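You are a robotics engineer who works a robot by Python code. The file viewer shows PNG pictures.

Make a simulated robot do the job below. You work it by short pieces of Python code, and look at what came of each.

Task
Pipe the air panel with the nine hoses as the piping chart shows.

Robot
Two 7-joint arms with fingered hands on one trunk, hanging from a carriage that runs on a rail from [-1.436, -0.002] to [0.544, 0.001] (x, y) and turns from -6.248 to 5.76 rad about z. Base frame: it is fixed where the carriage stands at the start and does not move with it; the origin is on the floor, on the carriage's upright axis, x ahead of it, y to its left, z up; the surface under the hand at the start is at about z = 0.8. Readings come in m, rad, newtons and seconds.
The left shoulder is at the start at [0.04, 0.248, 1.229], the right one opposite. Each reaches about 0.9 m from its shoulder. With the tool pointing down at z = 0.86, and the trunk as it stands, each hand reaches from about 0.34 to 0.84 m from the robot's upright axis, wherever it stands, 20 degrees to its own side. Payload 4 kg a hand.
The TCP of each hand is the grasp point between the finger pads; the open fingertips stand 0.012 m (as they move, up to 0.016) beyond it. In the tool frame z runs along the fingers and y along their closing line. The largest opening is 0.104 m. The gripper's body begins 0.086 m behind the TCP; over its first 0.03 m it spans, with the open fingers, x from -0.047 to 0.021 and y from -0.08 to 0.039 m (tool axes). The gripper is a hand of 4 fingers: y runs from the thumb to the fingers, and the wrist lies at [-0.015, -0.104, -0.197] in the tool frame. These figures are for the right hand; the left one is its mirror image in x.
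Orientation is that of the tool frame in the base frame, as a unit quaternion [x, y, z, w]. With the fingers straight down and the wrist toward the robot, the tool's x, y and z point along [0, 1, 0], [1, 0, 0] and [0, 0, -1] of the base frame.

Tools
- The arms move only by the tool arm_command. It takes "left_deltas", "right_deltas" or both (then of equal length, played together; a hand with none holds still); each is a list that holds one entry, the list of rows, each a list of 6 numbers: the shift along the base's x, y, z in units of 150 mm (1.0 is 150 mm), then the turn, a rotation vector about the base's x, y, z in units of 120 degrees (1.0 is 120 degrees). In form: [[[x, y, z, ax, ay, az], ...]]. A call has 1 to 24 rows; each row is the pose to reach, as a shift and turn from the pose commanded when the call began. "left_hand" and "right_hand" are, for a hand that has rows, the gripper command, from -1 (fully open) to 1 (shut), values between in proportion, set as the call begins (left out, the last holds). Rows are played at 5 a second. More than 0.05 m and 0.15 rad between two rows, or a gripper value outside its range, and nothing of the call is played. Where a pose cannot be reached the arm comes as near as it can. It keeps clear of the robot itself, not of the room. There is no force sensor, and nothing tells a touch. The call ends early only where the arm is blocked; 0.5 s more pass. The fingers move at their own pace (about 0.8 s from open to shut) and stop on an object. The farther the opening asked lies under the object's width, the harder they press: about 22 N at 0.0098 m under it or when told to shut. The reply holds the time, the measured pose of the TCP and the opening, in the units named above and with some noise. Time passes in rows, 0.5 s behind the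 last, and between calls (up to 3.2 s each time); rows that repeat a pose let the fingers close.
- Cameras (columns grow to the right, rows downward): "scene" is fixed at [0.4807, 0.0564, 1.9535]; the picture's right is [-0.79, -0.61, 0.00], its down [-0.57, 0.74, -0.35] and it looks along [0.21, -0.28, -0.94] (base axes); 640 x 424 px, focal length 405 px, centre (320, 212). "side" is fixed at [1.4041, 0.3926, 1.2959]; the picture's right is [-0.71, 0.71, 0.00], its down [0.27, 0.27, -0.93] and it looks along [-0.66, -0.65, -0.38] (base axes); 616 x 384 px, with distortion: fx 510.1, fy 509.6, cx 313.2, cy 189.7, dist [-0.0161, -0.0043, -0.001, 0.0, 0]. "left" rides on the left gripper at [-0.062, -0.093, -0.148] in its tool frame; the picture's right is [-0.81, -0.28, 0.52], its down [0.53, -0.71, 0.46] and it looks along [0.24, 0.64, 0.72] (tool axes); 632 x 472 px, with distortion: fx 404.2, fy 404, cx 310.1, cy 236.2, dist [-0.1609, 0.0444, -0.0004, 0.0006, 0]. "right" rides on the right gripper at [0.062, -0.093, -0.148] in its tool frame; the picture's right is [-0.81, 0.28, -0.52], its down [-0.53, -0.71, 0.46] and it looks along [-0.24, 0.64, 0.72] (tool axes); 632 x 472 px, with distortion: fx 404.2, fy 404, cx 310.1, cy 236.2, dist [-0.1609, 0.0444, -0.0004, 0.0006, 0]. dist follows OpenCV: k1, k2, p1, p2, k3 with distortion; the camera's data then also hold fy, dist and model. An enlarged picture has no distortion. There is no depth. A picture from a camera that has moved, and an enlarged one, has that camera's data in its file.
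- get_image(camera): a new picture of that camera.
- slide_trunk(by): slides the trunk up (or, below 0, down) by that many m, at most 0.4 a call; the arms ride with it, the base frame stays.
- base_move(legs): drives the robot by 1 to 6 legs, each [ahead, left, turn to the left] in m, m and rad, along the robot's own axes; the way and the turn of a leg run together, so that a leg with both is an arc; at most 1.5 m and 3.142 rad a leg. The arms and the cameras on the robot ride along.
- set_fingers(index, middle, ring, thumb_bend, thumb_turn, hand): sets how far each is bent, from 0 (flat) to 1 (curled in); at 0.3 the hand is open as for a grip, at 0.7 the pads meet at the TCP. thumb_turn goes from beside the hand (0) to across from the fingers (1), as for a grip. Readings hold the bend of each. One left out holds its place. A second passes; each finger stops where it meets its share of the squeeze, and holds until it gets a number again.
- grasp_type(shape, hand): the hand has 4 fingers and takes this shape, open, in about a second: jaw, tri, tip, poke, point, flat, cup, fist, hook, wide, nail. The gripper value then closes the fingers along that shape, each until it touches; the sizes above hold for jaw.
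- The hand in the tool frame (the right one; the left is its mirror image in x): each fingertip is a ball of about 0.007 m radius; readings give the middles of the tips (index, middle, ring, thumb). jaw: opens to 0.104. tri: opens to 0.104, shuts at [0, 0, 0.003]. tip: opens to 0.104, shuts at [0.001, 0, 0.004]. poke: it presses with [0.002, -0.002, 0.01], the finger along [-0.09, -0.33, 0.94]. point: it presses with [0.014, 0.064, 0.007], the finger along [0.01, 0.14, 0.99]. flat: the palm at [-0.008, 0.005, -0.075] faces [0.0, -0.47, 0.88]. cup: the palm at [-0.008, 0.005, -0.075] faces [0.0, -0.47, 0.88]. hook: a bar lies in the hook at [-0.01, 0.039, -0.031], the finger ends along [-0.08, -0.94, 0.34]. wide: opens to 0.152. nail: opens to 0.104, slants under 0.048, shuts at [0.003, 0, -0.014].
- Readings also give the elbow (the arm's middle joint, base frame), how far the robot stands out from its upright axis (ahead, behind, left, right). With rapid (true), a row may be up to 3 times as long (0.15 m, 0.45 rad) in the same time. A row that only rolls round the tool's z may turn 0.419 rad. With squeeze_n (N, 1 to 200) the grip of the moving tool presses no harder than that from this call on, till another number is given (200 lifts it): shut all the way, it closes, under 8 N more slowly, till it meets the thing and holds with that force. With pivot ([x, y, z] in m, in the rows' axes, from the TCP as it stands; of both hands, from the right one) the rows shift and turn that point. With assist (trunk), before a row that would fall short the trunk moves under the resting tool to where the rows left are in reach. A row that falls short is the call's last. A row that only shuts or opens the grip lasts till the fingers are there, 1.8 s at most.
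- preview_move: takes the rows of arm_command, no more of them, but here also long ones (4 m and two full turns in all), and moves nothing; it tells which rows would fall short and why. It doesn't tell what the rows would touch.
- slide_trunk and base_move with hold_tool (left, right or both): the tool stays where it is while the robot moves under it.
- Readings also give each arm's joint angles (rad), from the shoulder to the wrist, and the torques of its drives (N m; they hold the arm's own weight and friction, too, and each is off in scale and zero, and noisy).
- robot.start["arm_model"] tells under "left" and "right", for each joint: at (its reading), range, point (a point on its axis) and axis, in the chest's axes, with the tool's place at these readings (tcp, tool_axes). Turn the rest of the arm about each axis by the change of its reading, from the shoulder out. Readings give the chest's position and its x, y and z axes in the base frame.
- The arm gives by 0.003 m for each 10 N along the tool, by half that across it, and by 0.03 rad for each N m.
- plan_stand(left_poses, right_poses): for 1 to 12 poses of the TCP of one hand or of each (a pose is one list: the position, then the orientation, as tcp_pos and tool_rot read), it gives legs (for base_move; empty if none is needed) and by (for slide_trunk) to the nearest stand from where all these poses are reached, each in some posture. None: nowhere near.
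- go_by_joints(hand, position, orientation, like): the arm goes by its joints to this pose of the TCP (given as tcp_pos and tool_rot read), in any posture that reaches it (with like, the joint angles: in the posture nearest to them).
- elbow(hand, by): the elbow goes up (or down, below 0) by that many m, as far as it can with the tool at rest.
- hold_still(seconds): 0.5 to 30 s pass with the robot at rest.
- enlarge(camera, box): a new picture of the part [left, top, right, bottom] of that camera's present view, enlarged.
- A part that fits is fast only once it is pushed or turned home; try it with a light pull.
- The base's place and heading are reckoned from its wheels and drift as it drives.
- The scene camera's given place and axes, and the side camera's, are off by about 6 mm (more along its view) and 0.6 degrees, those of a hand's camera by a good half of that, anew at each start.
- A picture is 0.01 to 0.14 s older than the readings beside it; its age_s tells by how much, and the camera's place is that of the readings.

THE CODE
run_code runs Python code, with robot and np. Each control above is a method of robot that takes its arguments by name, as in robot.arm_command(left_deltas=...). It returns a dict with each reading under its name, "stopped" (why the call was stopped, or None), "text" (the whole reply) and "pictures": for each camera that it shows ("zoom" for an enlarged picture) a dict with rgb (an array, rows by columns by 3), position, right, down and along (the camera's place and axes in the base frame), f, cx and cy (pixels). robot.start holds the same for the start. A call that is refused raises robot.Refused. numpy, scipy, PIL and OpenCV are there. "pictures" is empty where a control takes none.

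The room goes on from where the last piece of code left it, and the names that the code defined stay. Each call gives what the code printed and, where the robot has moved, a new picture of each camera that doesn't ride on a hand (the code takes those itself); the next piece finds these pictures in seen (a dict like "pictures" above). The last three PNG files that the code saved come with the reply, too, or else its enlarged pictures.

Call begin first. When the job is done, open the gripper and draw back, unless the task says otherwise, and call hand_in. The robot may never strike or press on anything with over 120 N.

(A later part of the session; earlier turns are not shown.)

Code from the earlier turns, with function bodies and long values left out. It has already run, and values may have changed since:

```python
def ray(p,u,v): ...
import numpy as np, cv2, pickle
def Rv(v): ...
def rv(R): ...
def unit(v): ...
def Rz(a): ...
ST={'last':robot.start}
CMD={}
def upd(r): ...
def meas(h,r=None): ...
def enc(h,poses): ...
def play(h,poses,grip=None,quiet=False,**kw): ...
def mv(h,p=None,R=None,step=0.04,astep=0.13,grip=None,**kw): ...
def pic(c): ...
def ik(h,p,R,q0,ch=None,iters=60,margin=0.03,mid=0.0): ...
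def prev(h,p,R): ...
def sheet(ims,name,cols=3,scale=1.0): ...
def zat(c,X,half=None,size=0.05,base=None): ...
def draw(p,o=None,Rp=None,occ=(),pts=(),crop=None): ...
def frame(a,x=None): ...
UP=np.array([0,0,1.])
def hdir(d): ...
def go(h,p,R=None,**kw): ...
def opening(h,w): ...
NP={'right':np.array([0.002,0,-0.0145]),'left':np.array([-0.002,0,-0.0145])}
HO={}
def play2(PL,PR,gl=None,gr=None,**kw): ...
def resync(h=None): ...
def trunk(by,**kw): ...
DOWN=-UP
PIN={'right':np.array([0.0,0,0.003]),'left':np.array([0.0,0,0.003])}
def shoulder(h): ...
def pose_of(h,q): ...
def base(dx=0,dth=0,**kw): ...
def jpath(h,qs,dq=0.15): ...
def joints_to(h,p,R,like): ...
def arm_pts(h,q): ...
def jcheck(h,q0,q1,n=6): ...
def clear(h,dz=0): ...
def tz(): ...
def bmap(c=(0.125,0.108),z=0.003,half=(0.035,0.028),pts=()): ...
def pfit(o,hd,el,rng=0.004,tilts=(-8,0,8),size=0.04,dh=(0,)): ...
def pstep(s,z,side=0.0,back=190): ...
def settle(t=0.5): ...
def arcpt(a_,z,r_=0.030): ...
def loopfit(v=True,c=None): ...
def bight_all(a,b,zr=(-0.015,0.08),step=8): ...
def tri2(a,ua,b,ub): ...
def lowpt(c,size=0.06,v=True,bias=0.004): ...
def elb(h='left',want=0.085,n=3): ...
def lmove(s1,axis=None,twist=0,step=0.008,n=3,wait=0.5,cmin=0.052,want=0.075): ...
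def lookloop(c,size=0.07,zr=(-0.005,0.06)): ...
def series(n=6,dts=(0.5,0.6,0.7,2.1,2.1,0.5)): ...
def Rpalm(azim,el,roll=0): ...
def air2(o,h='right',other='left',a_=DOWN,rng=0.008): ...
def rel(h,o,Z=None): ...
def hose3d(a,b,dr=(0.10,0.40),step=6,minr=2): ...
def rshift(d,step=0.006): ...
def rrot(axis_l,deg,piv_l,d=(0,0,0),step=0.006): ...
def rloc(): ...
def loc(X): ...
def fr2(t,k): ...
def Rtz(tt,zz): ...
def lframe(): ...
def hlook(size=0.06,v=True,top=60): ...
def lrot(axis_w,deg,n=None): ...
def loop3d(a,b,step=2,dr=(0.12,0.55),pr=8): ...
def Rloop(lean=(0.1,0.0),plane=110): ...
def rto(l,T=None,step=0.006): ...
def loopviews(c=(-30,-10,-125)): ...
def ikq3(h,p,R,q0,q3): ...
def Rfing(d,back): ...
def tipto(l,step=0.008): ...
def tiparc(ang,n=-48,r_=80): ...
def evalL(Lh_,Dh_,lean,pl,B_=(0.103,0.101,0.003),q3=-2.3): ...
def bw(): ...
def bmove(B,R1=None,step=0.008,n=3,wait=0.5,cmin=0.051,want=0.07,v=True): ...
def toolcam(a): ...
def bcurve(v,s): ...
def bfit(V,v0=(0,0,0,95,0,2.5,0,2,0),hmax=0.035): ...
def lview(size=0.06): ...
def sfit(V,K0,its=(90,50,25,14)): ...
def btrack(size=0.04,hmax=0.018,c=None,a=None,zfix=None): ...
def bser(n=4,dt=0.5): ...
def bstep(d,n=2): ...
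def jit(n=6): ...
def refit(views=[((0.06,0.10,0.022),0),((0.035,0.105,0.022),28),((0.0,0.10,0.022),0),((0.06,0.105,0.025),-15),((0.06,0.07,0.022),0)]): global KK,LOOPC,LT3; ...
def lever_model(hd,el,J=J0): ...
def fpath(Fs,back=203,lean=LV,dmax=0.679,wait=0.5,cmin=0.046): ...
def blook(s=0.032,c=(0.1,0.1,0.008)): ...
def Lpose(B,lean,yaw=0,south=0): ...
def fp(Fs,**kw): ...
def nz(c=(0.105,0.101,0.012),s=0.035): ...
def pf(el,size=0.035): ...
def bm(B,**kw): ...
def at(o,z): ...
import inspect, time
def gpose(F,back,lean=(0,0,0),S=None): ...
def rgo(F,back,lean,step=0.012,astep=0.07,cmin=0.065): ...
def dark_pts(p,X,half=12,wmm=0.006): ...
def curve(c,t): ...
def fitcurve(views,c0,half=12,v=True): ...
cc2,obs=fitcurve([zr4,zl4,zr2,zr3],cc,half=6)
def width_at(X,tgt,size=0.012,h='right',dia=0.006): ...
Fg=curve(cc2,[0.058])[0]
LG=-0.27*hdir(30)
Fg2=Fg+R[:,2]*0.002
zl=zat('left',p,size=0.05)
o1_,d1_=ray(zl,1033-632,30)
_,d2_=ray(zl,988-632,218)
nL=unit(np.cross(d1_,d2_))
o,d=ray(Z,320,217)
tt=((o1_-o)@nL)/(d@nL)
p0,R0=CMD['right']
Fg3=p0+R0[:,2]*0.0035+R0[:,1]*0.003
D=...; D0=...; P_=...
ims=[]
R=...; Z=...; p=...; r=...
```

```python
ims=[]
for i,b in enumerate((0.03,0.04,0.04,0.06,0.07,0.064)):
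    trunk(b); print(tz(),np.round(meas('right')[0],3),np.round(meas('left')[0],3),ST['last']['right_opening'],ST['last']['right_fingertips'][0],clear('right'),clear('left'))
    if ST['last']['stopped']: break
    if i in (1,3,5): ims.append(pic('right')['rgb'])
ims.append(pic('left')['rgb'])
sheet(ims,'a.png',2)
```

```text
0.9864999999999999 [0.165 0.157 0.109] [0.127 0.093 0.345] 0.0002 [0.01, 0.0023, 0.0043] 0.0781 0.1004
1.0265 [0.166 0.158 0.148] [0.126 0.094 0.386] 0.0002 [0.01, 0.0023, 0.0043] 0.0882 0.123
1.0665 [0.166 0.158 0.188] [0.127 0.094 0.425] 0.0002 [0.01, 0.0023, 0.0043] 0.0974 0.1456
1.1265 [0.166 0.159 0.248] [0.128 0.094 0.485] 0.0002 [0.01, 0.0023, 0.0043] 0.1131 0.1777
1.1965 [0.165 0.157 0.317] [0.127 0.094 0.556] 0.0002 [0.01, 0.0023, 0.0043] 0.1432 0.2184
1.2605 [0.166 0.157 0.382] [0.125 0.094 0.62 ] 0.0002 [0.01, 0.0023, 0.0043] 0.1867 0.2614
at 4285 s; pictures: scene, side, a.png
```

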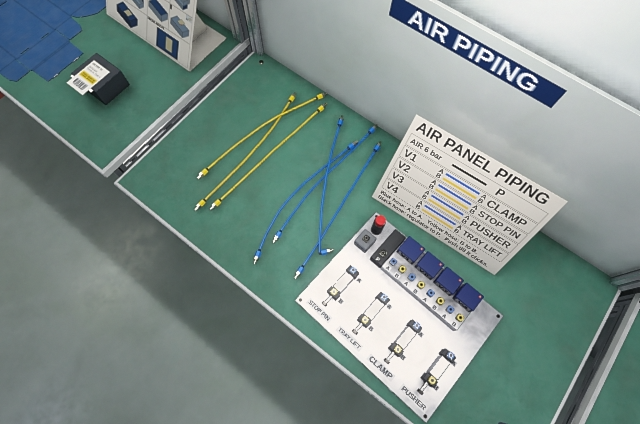

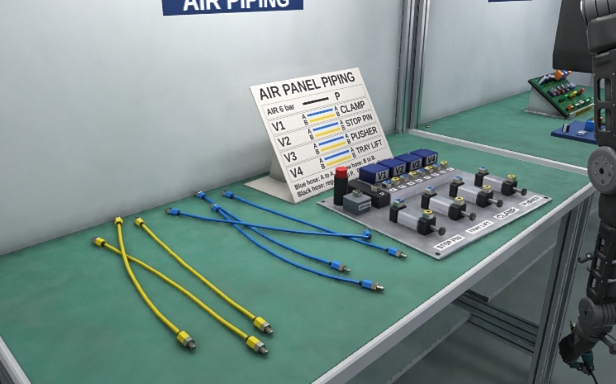

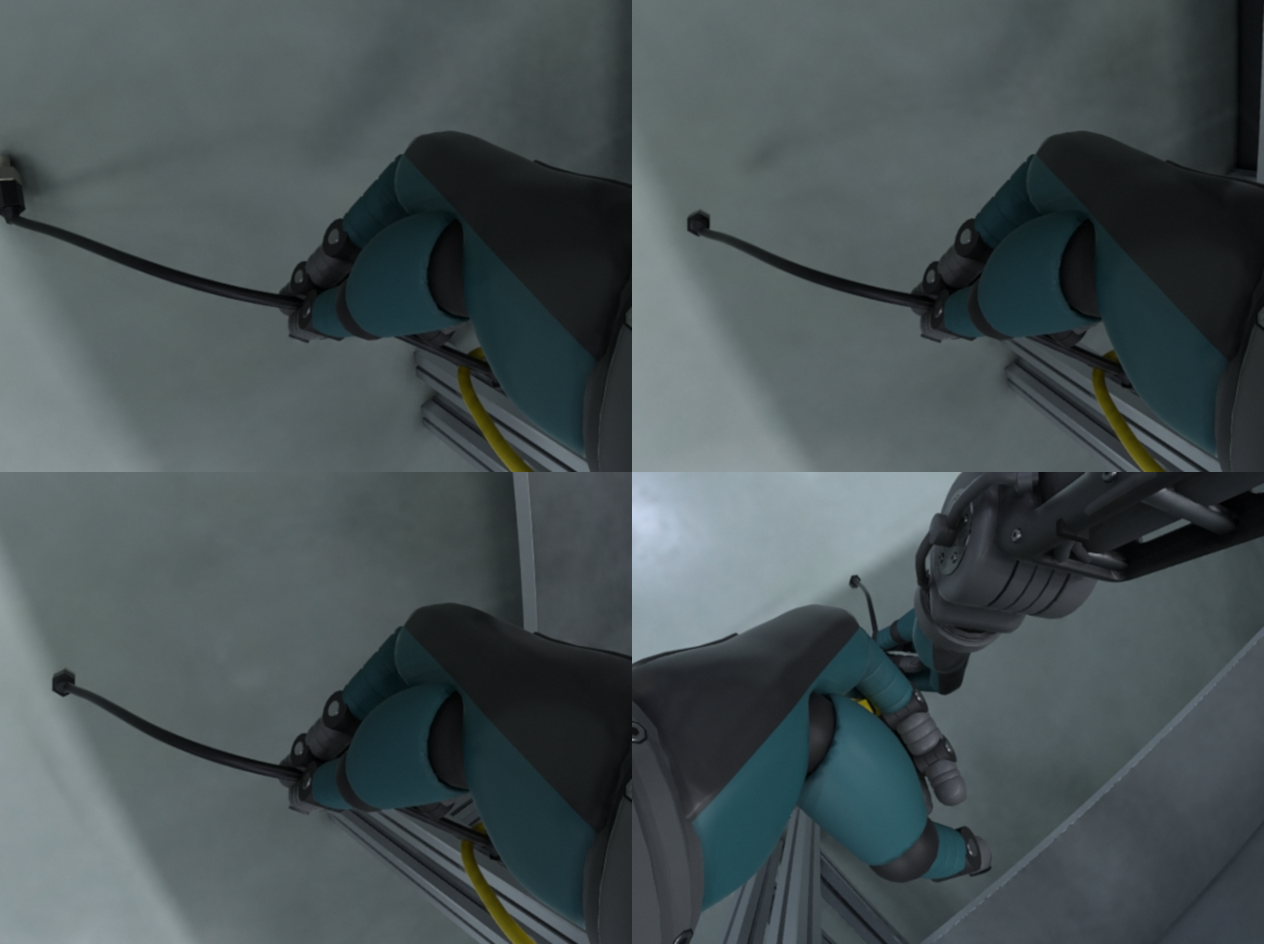

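```python
pl,Rl=CMD['left']; pr,Rr=CMD['right']
r=go('left',pl-UP*0.012,Rl,step=0.004)
pl,Rl=CMD['left']
N=14
Ls=[(pl+np.array([0,0.04,0.09])*k/N,Rl) for k in range(1,N+1)]
Rs=[(pr+np.array([0.085,0.04+0.06,0.09-0.05])*k/N,Rr) for k in range(1,N+1)]
print(prev('left',*Ls[-1])[:80],prev('right',*Rs[-1])[:80])
```

```text
every row is in reach
left fingertips at the last pose, as now bent (base frame) every row is in reach
right fingertips at the last pose, as now bent (base frame
at 4287 s; pictures: scene, side
```

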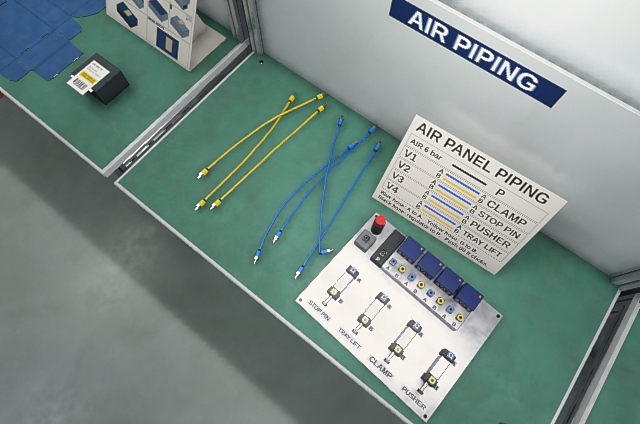

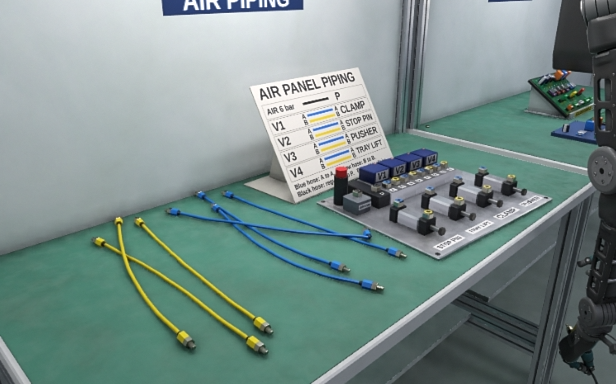

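```python
ims=[]
r=play2(Ls[:5],Rs[:5]); ims.append(pic('right')['rgb']); print(r['bad'],r['left_joint angles'],r['right_joint angles'])
r=play2(Ls[5:9],Rs[5:9]); ims.append(pic('right')['rgb'])
r=play2(Ls[9:],Rs[9:]); ims.append(pic('right')['rgb']); ims.append(pic('left')['rgb']); print(r['bad'],r['left_joint angles'],r['right_joint angles'],r['left_bend'],r['right_opening'])
sheet(ims,'a.png',2)
```

```text
False [0.681, 0.082, -2.0, 1.361, -2.014, 0.651, -1.822] [0.426, 0.253, -2.423, 0.55, -0.066, 0.253, -1.243]
False [0.787, 0.134, -1.955, 1.532, -1.998, 0.745, -1.751] [0.506, 0.386, -2.279, 0.581, -0.326, 0.379, -1.141] [0.77, 0.82, 0.78, 0.58, 1.0] 0.0002
at 4293 s; pictures: scene, side, a.png
```

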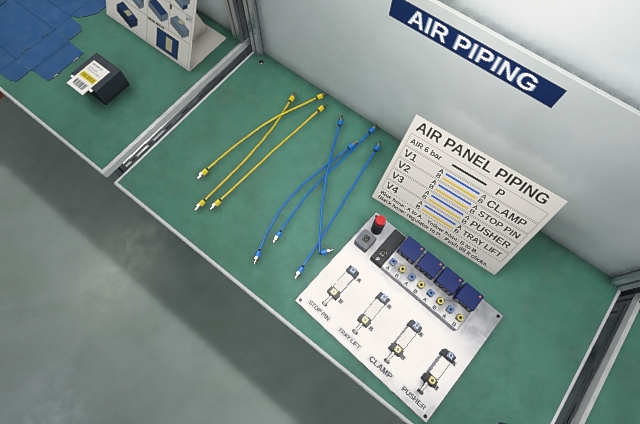

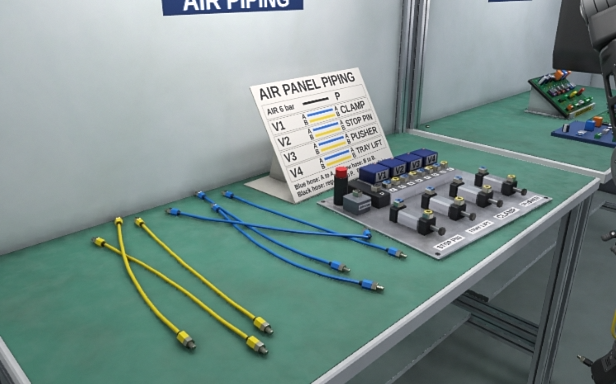

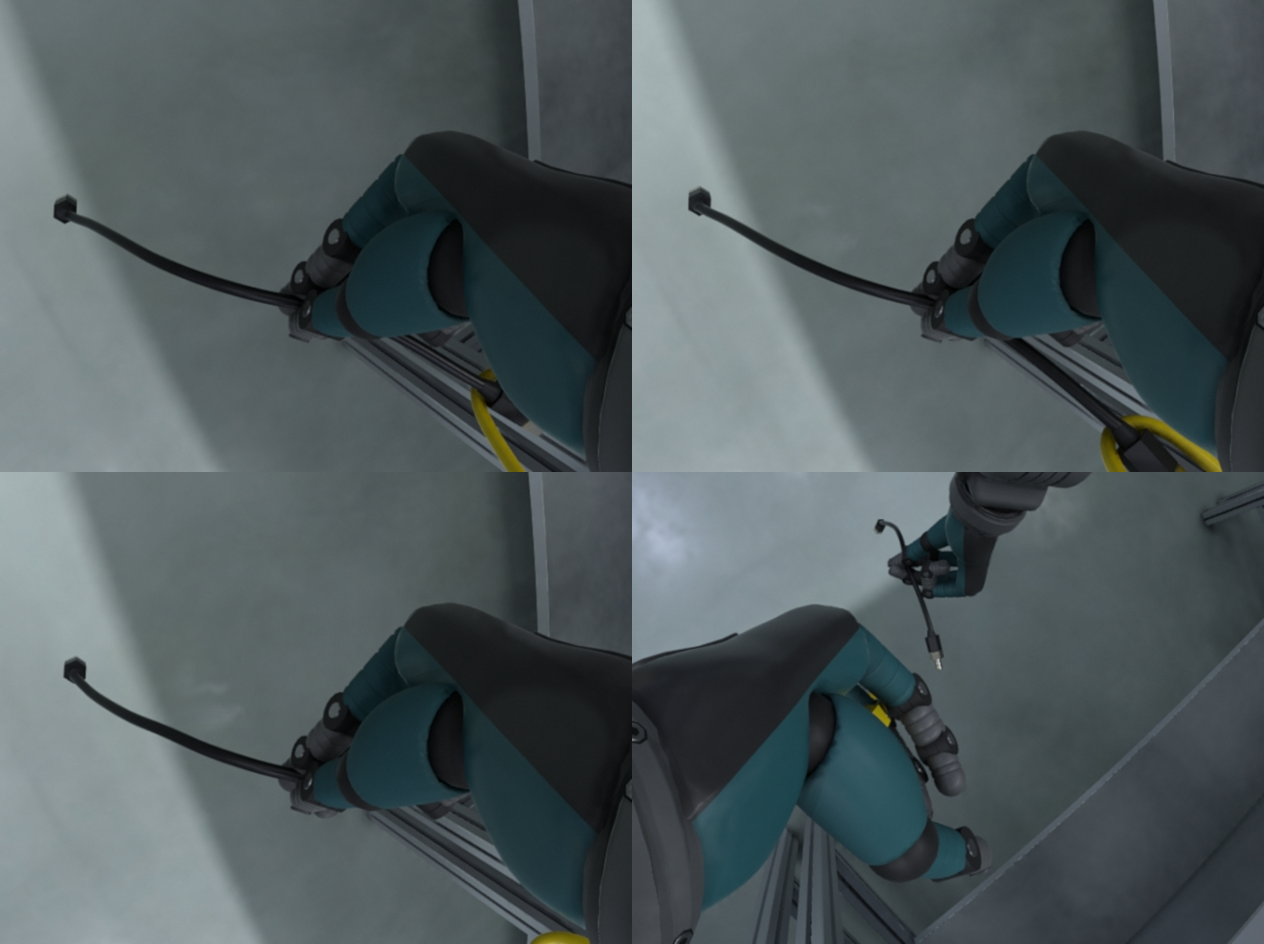

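```python
print(ST['last']['robot x, y, heading'], shoulder('left'), shoulder('right'))
ql=np.array(ST['last']['left_joint angles']); qr=np.array(ST['last']['right_joint angles'])
pl,Rl=CMD['left']; pr,Rr=CMD['right']
for Y in (120,180,240,300):
    q=ql.copy(); out=[]
    for k in np.linspace(0,1,21)[1:]:
        p=pl+np.array([-0.30*min(1,k*1.6),0.32*min(1,k*1.6),0.37*max(0,(k-0.3)/0.7)]); q,e=ik('left',p,Rz(Y*k)@Rl,q); out.append((q.copy(),e))
    print(Y,[np.round(out[i][0],2).tolist() for i in (4,9,14,19)],max(o[1] for o in out))
```

```text
[-0.0073, -0.0022, 1.642] [-0.2619  0.0223  1.2604] [0.2335 0.0573 1.2604]
120 [[0.81, 0.56, -1.84, 1.69, -2.09, 0.58, -1.49], [0.91, 0.94, -1.63, 1.93, -2.09, 0.64, -1.13], [1.02, 1.13, -1.45, 2.2, -2.22, 0.91, -0.49], [1.2, 1.03, -1.27, 2.42, -2.21, 1.48, 0.19]] 2.784011804767713e-05
180 [[0.66, 0.62, -1.72, 1.78, -2.46, 0.61, -1.07], [0.51, 0.92, -1.31, 2.09, -2.73, 0.89, -0.35], [0.58, 0.8, -1.07, 2.28, -2.77, 1.6, 0.3], [1.52, 0.54, -1.58, 2.13, -1.99, 1.97, 1.42]] 8.44765698930292e-05
240 [[0.47, 0.65, -1.58, 1.84, -2.79, 0.69, -0.71], [1.56, 0.36, -2.54, 2.13, -2.83, 1.06, 1.27], [1.69, 0.37, -2.13, 2.03, -2.01, 1.52, 1.64], [1.74, 0.28, -1.83, 1.57, -1.39, 1.91, 2.2]] 0.030626834001148743
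300 [[-0.52, 0.2, -0.44, 1.87, -2.83, 0.94, -1.58], [-0.71, -0.37, -0.01, 2.06, -2.83, 0.65, -1.31], [1.31, 0.31, -1.67, 1.61, -1.92, 1.94, 2.01], [1.52, 0.37, -1.56, 1.25, -1.24, 1.96, 2.95]] 0.27298591095593444
at 4293 s; pictures: none, as the robot has not moved
```

```python
pl,Rl=CMD['left']
poses=[]
for k in np.linspace(0,1,37)[1:]:
    p=pl+np.array([-0.27*min(1,k*1.6),0.36*min(1,k*1.6),0.41*max(0,(k-0.3)/0.7)]); poses.append((p,Rz(110*k)@Rl))
for i in range(0,36,12):
    t=robot.preview_move(left_deltas=[enc('left',poses[i+1:i+12:2])])['text']
    if not t.startswith('every'): print(t[:400]); break
    r=play('left',poses[i:i+12]); print(np.round(meas('left')[0],3),r['left_joint angles'],r['left_bend'],r['left_elbow'],tz())
    if r['bad']: break
sheet([pic('left')['rgb'],pic('right')['rgb']],'a.png',2)
pr,Rr=CMD['right']; qr=np.array(ST['last']['right_joint angles'])
Rn=frame(hdir(94)*0.55+DOWN*0.83,hdir(184)); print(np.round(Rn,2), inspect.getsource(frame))
```

```text
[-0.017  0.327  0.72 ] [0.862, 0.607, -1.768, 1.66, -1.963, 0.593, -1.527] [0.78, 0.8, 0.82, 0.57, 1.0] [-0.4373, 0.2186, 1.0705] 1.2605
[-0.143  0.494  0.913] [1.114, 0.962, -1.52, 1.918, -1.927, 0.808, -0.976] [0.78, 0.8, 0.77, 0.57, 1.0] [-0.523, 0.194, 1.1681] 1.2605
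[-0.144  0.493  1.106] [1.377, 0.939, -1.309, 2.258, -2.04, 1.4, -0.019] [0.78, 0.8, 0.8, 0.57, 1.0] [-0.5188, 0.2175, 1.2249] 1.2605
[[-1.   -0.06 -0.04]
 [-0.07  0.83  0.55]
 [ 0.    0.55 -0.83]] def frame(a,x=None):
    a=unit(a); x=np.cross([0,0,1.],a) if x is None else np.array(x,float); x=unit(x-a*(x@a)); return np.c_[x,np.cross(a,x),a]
at 4306 s; pictures: scene, side, a.png
```

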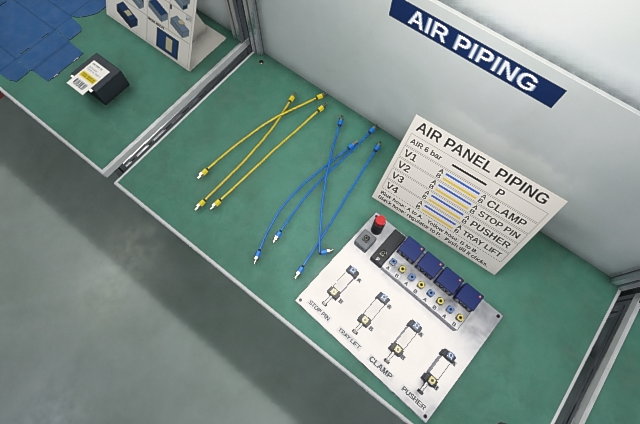

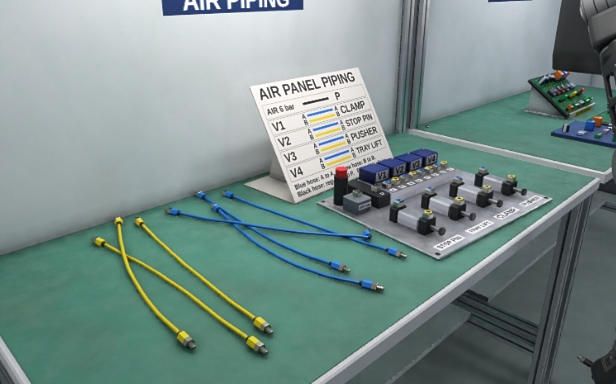

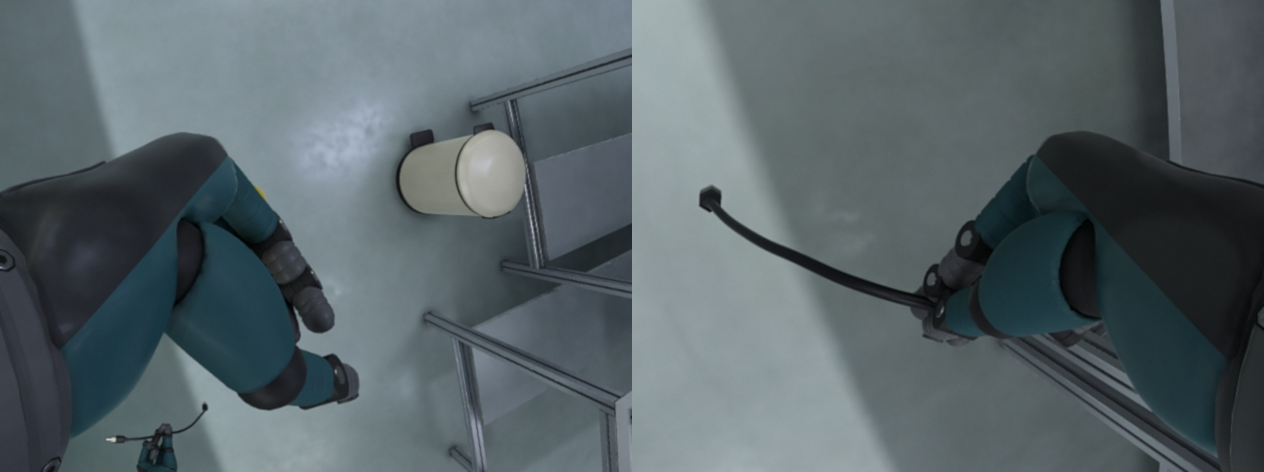

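```python
Rn=frame(hdir(94)*0.35+DOWN*0.94,hdir(184))
w=rv(Rz(210)@Rn@Rr.T); print(np.degrees(np.linalg.norm(w)))
poses=[]
for k in np.linspace(0,1,49)[1:]:
    p=pr+np.array([-0.06*k,0.19*min(1,k*2),0.70*k]); kk=min(1,k*1.25); poses.append((p,Rz(-210*kk)@Rv(w*min(1,k*1.1))@Rr))
for i in range(0,48,12):
    t=robot.preview_move(right_deltas=[enc('right',poses[i+1:i+12:2])])['text']
    if not t.startswith('every'): print(t[:400]); break
    r=play('right',poses[i:i+12]); print(np.round(meas('right')[0],3),r['right_joint angles'],r['right_opening'],r['right_elbow'],r['left_bend'],tz())
    if r['bad']: break
sheet([pic('left')['rgb'],pic('right')['rgb']],'a.png',2)
print({k:v for k,v in ST['last'].items() if 'stands' in k or 'out' in k})
```

```text
59.753899367852185
[0.235 0.352 0.596] [1.22, 0.663, -2.562, 1.496, -0.909, 0.18, 0.761] 0.0002 [0.4028, 0.3118, 1.1422] [0.78, 0.8, 0.8, 0.57, 1.0] 1.2605
[0.219 0.448 0.772] [1.677, 0.935, -2.58, 1.815, -1.011, 0.126, 1.946] 0.0002 [0.4697, 0.2811, 1.2568] [0.78, 0.8, 0.8, 0.57, 1.0] 1.2605
[0.206 0.448 0.946] [-0.237, 0.178, 0.073, 2.428, -2.866, 1.358, 3.012] 0.0002 [0.2974, 0.0178, 0.9431] [0.78, 0.8, 0.8, 0.57, 1.0] 1.2605
right hand would fall short: row 1, 2, 3, 4, 5, 6 (row 1: joint 5, 7 at its end (1 is at the shoulder); short by 0.029 m and 0.192 rad; the last pose is in reach with the trunk moved by -0.15 m; with assist the robot looks for a place from which the rows are in reach)
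right fingertips at the last pose, as now bent (base frame): [[0.181, 0.448, 1.118], [0.2, 0.447, 1.118], [0.217, 0.422, 1.181], [0
{"right joints allow a turn about the tool's z of": [0.0, -5.934], 'stands out': [0.511, 0.094, 0.564, 0.366]}
at 4319 s; pictures: scene, side, a.png
```

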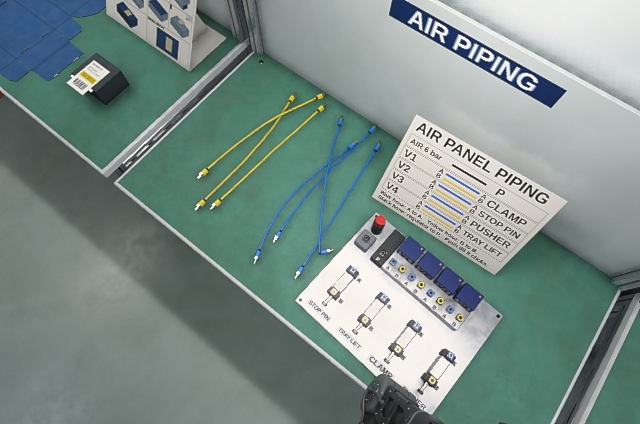

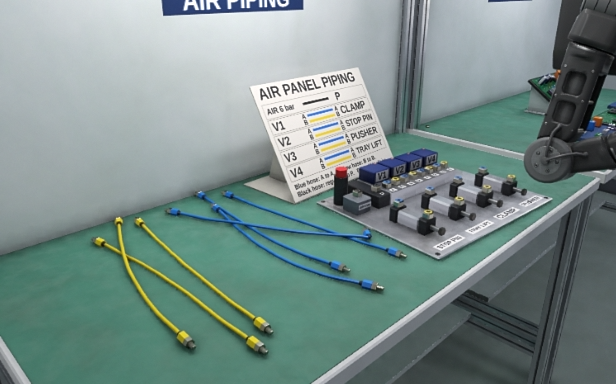

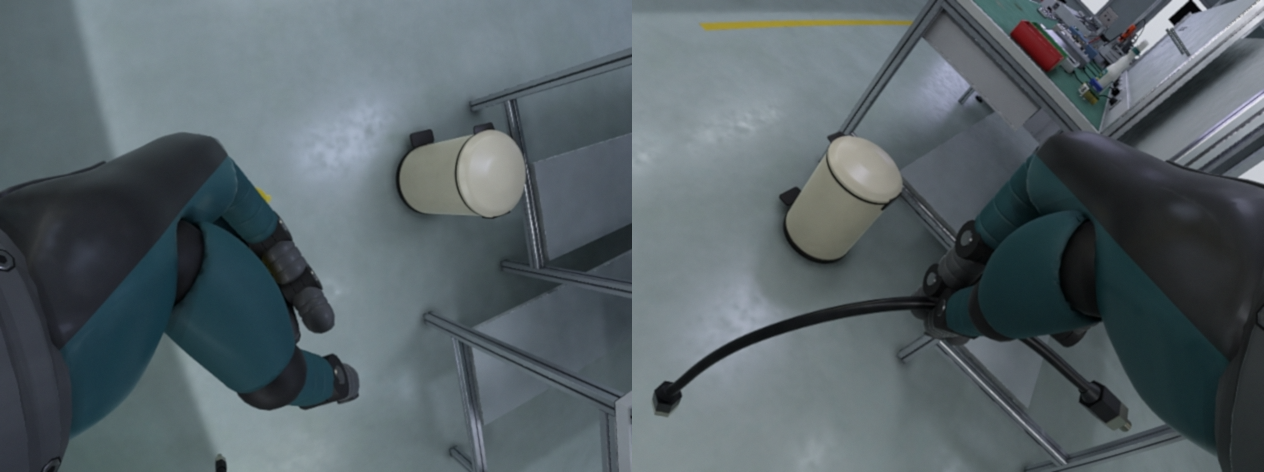

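```python
Rn2=frame(hdir(94)*0.55+DOWN*0.83,hdir(184)); pt=np.array([0.22,0.47,1.12])
q,e=ik('right',pt,Rn2,[0.6,0.6,-0.6,2.0,0.2,-1.0,-0.1]); print(np.round(q,2),e)
jcheck('right',ST['last']['right_joint angles'],q,7)
```

```text
[ 0.07  0.61  0.05  2.48  0.38 -1.32  0.44] 0.052029204653764205
[0.21 0.45 0.95] elb [0.3  0.02 0.94] wr [0.25 0.32 1.12]
[0.12 0.49 1.07] elb [0.32 0.04 0.95] wr [0.25 0.32 1.14]
[0.11 0.49 1.21] elb [0.34 0.05 0.95] wr [0.26 0.33 1.16]
[0.16 0.49 1.3 ] elb [0.36 0.07 0.96] wr [0.26 0.33 1.18]
[0.24 0.53 1.3 ] elb [0.38 0.09 0.97] wr [0.26 0.33 1.2 ]
[0.25 0.56 1.22] elb [0.4  0.11 0.98] wr [0.26 0.33 1.22]
[0.23 0.52 1.12] elb [0.42 0.12 1.  ] wr [0.26 0.33 1.24]
at 4319 s; pictures: none, as the robot has not moved
```

```python
Rn2=frame(hdir(100)*0.55+DOWN*0.83,hdir(190)); pt=np.array([0.16,0.54,1.09])
q,e=ik('right',pt,Rn2,[0.6,0.6,-0.6,2.0,0.2,-1.0,-0.1]); print(np.round(q,2),e)
jcheck('right',ST['last']['right_joint angles'],q,5)
if e<0.002:
    try:
        r=joints_to('right',pt,Rn2,q); print(r['right_joint angles'],r['right_opening'],r['stopped'],r['left_bend'],r['stands out'])
    except robot.Refused as ex: print(ex)
sheet([pic('left')['rgb'],pic('right')['rgb']],'a.png',2)
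```

```text
[ 0.13  0.57 -0.2   2.41  0.15 -1.18  0.51] 8.807856171417882e-06
[0.21 0.45 0.95] elb [0.3  0.02 0.94] wr [0.25 0.32 1.12]
[0.08 0.49 1.12] elb [0.32 0.05 0.95] wr [0.24 0.33 1.14]
[0.11 0.49 1.27] elb [0.35 0.08 0.96] wr [0.23 0.34 1.16]
[0.18 0.56 1.25] elb [0.37 0.11 0.97] wr [0.22 0.34 1.18]
[0.16 0.54 1.09] elb [0.4  0.13 0.99] wr [0.21 0.35 1.2 ]
it found no way there; nothing moved
at 4322 s; pictures: scene, side, a.png
```

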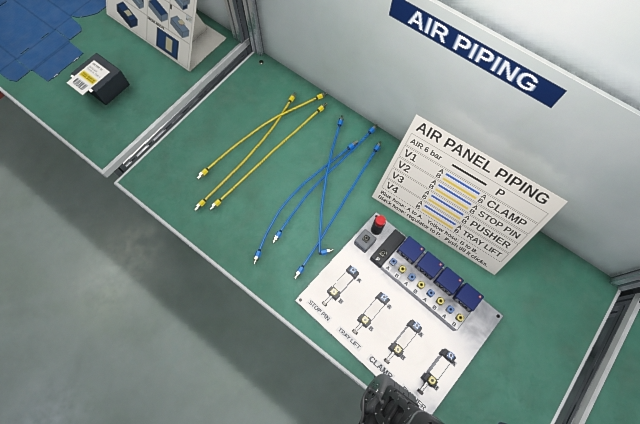

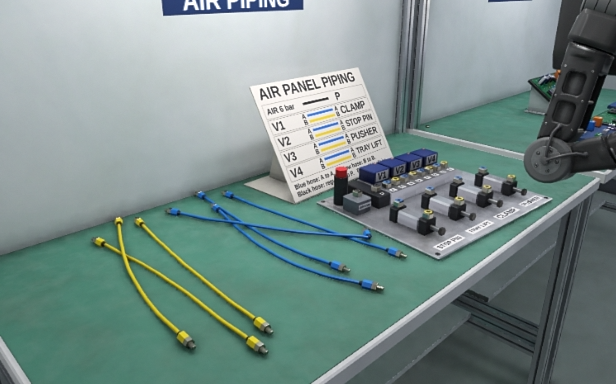

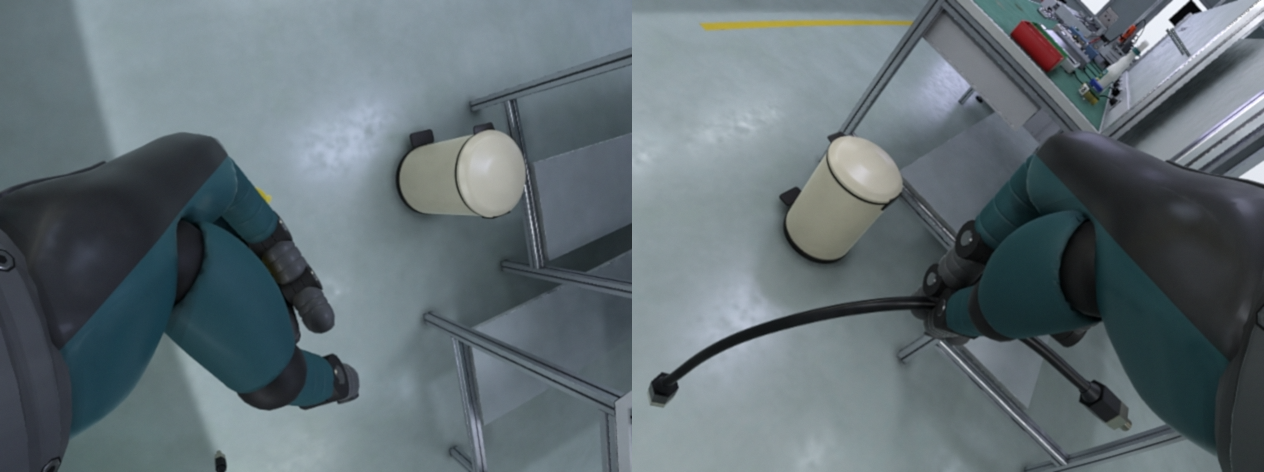

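```python
for i in range(3):
    r=upd(robot.elbow(hand='right',by=0.1)); print(r['right_joint angles'],r['right_elbow'],r['stopped'])
    if r['right_elbow'][2]>1.2: break
resync()
pr,Rr=CMD['right']
t=prev('right',pt,Rn2); print(t[:300])
if t.startswith('every'):
    r=mv('right',pt,Rn2,step=0.02); print(r['right_joint angles'],r['right_opening'],r['stopped'],r['left_bend'],r['stands out'],r['right_elbow'])
sheet([pic('left')['rgb'],pic('right')['rgb']],'a.png',2)
```

```text
[-0.237, 0.18, 0.073, 2.428, -2.864, 1.358, 3.012] [0.2939, 0.0166, 0.9446] None
[-0.237, 0.18, 0.073, 2.428, -2.864, 1.358, 3.012] [0.2939, 0.0166, 0.9446] None
[-0.237, 0.18, 0.073, 2.428, -2.864, 1.358, 3.012] [0.2939, 0.0166, 0.9446] None
right hand would fall short: row 1, 2 (row 1: joint 5, 7 at its end (1 is at the shoulder); short by 0.067 m and 0.157 rad; another posture of the arm reaches the last pose; with assist the robot looks for a place from which the rows are in reach)
right fingertips at the last pose, as now bent (base
at 4327 s; pictures: scene, side, a.png
```

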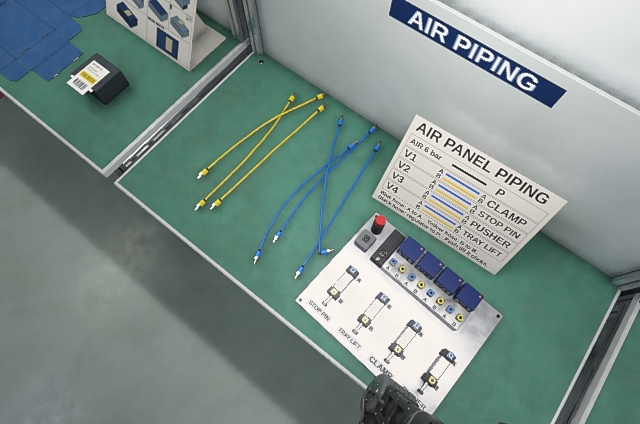

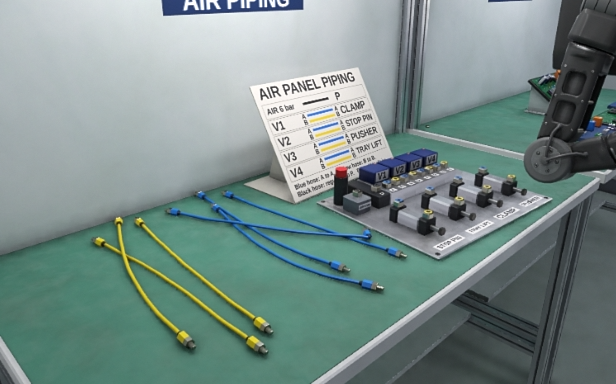

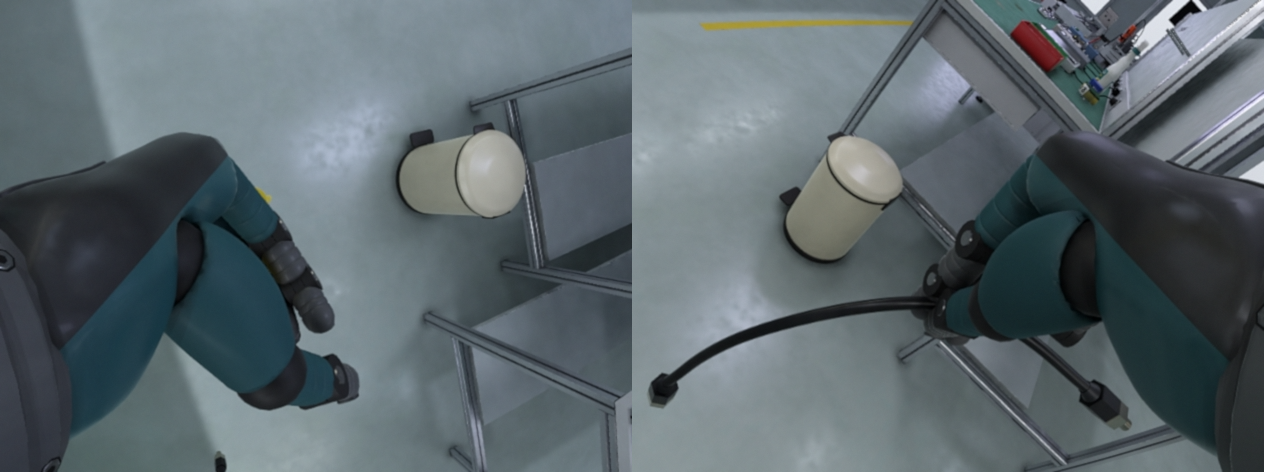

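```python
q0=np.array(ST['last']['right_joint angles'])
for f in (0.35,0.7,1.0):
    qm=q0+(q-q0)*f; pm,Rm=pose_of('right',qm); print(np.round(pm,3),np.round(Rm[:,0],2))
    try:
        r=joints_to('right',pm,Rm,qm); print(r['right_joint angles'],r['right_opening'],r['stopped'],r['left_bend'],r['stands out'])
    except robot.Refused as ex: print(ex); break
sheet([pic('left')['rgb'],pic('right')['rgb']],'a.png',2)
```

```text
[0.073 0.484 1.195] [-0.74 -0.62 -0.26]
it found no way there; nothing moved
at 4331 s; pictures: scene, side, a.png
```

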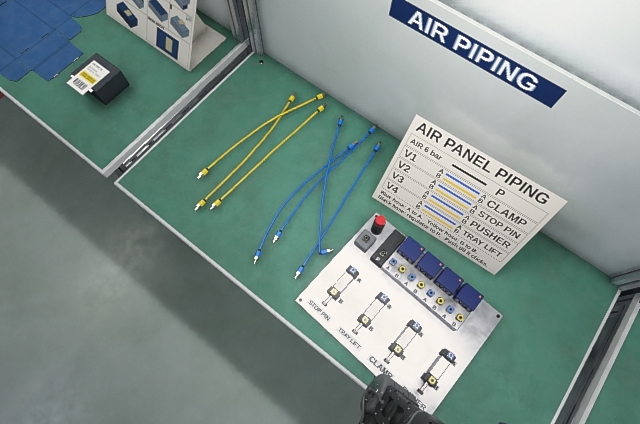

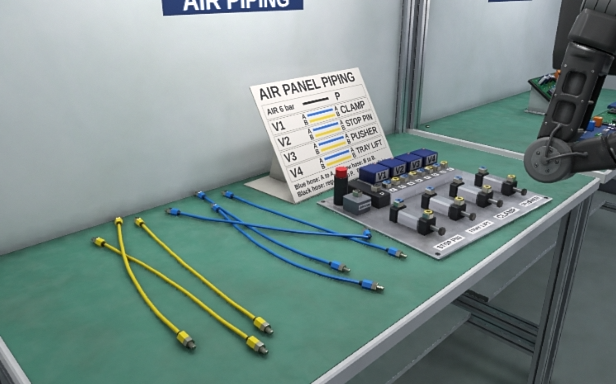

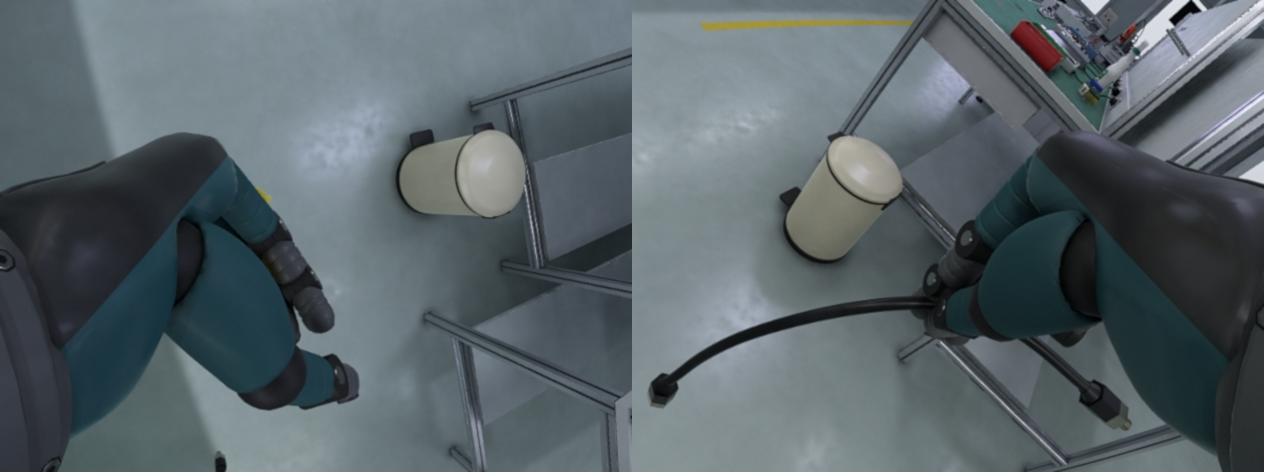

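```python
q0=np.array(ST['last']['right_joint angles'])
for qt in ([0.2,0.55,-0.1,2.3,-2.5,1.15,2.6],[0.45,0.75,-0.2,2.2,-2.35,1.0,2.5],[0.6,0.8,-0.3,2.15,-2.3,1.1,2.4]):
    pm,Rm=pose_of('right',qt); print(np.round(pm,3),np.round(Rm[:,0],2),np.round(Rm[:,2],2),arm_pts('right',qt))
qt=[0.2,0.55,-0.1,2.3,-2.5,1.15,2.6]
P_=jpath('right',[qt]); t=robot.preview_move(right_deltas=[enc('right',P_)])['text']; print(t[:200])
if t.startswith('every'):
    r=play('right',P_); print(r['right_joint angles'],np.round(meas('right')[0],3),r['right_elbow'],r['right_opening'],r['stands out'])
sheet([pic('left')['rgb'],pic('right')['rgb']],'a.png',2)
```

```text
[0.16  0.555 1.09 ] [-0.57 -0.6  -0.56] [ 0.06  0.65 -0.76] (array([0.39, 0.15, 0.99]), array([0.24, 0.39, 1.21]))
[0.167 0.601 1.175] [-0.43 -0.51 -0.74] [ 0.06  0.81 -0.59] (array([0.44, 0.2 , 1.06]), array([0.26, 0.42, 1.27]))
[0.172 0.61  1.185] [-0.27 -0.53 -0.8 ] [ 0.13  0.81 -0.58] (array([0.45, 0.23, 1.09]), array([0.25, 0.43, 1.3 ]))
every row is in reach
right fingertips at the last pose, as now bent (base frame): [[0.154, 0.551, 1.083], [0.167, 0.559, 1.093], [0.174, 0.523, 1.152], [0.162, 0.555, 1.087]]
[0.187, 0.368, -0.03, 2.302, -2.543, 1.25, 2.461] [0.161 0.554 1.091] [0.3433, 0.152, 0.9697] 0.0002 [0.561, 0.094, 0.564, 0.432]
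at 4336 s; pictures: scene, side, a.png
```

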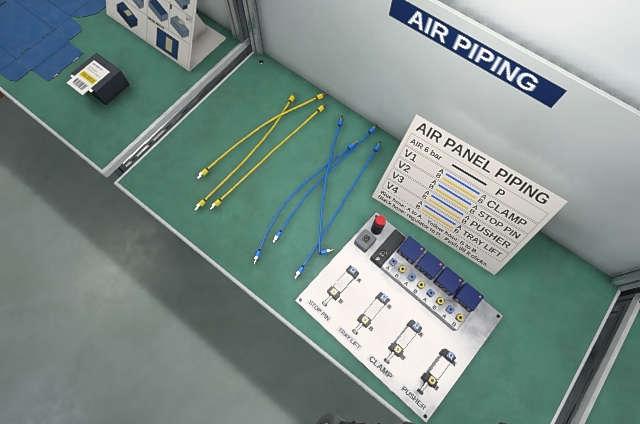

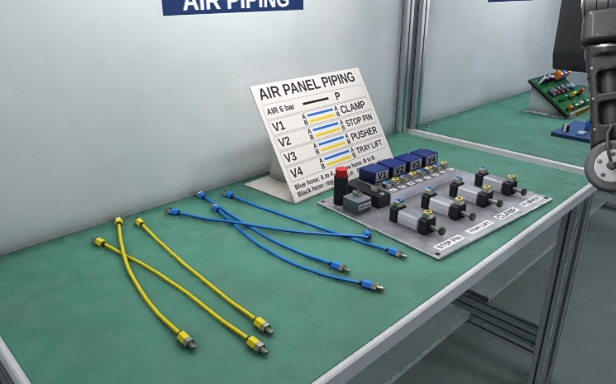

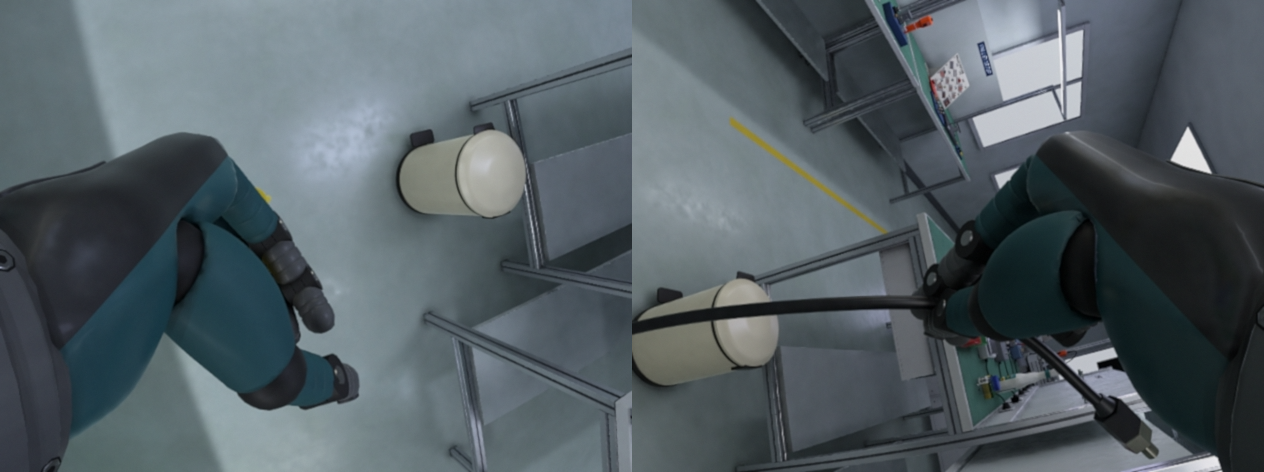

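```python
trunk(0.06); print(tz(),ST['last']['left_bend'])
r=base(dx=-0.19); print(r['robot x, y, heading'],r['stopped'],r['left_bend'])
r=base(dth=-85); print(r['robot x, y, heading'],r['stopped'],r['left_bend'],np.round(meas('left')[0],3),np.round(meas('right')[0],3),r['right_elbow'])
sheet([pic('left')['rgb'],pic('right')['rgb']],'a.png',2)
```

```text
1.3205 [0.78, 0.8, 0.8, 0.57, 1.0]
[-0.2009, -0.001, 1.641] None [0.78, 0.8, 0.8, 0.57, 1.0]
[-0.1989, -0.0024, 0.139] None [0.78, 0.8, 0.8, 0.57, 1.0] [0.284 0.165 1.168] [ 0.366 -0.131  1.15 ] [-0.0207, -0.3474, 1.0288]
at 4376 s; pictures: scene, side, a.png
```

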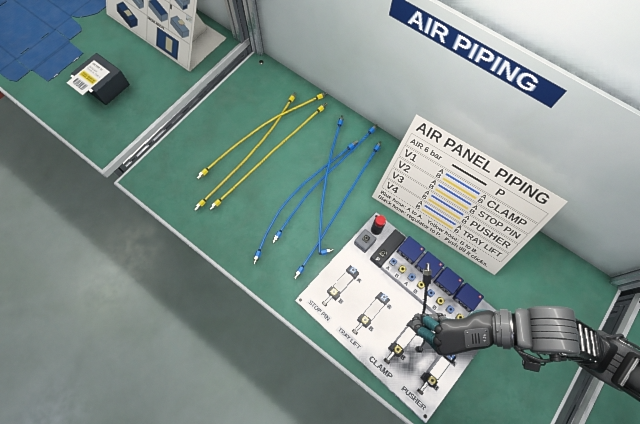

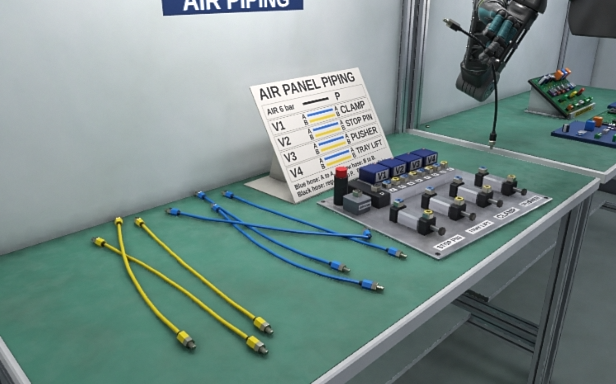

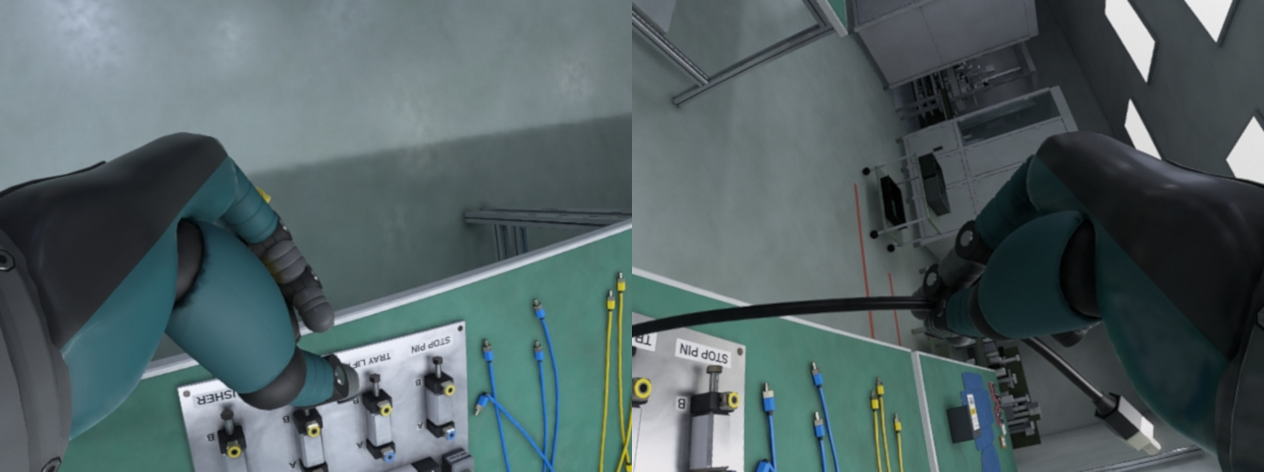

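```python
r=base(dth=-45); print(r['robot x, y, heading'],r['stopped'],r['left_bend'],np.round(meas('left')[0],3),np.round(meas('right')[0],3),r['right_elbow'])
sheet([pic('left')['rgb'],pic('right')['rgb']],'a.png',2)
print(NP,PIN,HO)
```

```text
[-0.201, -0.0054, -0.652] None [0.78, 0.8, 0.8, 0.57, 1.0] [ 0.258 -0.23   1.169] [ 0.103 -0.496  1.151] [-0.3198, -0.3691, 1.0296]
{'right': array([ 0.002 ,  0.    , -0.0145]), 'left': array([-0.002 ,  0.    , -0.0145])} {'right': array([0.   , 0.   , 0.003]), 'left': array([-0.0015,  0.    ,  0.0038])} {'right': (array([-0.0115, -0.0037, -0.0167]), array([[-0.0474, -0.0421, -0.998 ],
       [-0.9103,  0.4132,  0.0258],
       [ 0.4113,  0.9097, -0.0579]])), 'left': (array([ 0.014 , -0.    , -0.0115]), array([[ 0.0001,  0.0652,  0.9979],
       [-1.    ,  0.0009, -0.    ],
       [-0.0009, -0.9979,  0.0652]]))}
at 4396 s; pictures: scene, side, a.png
```

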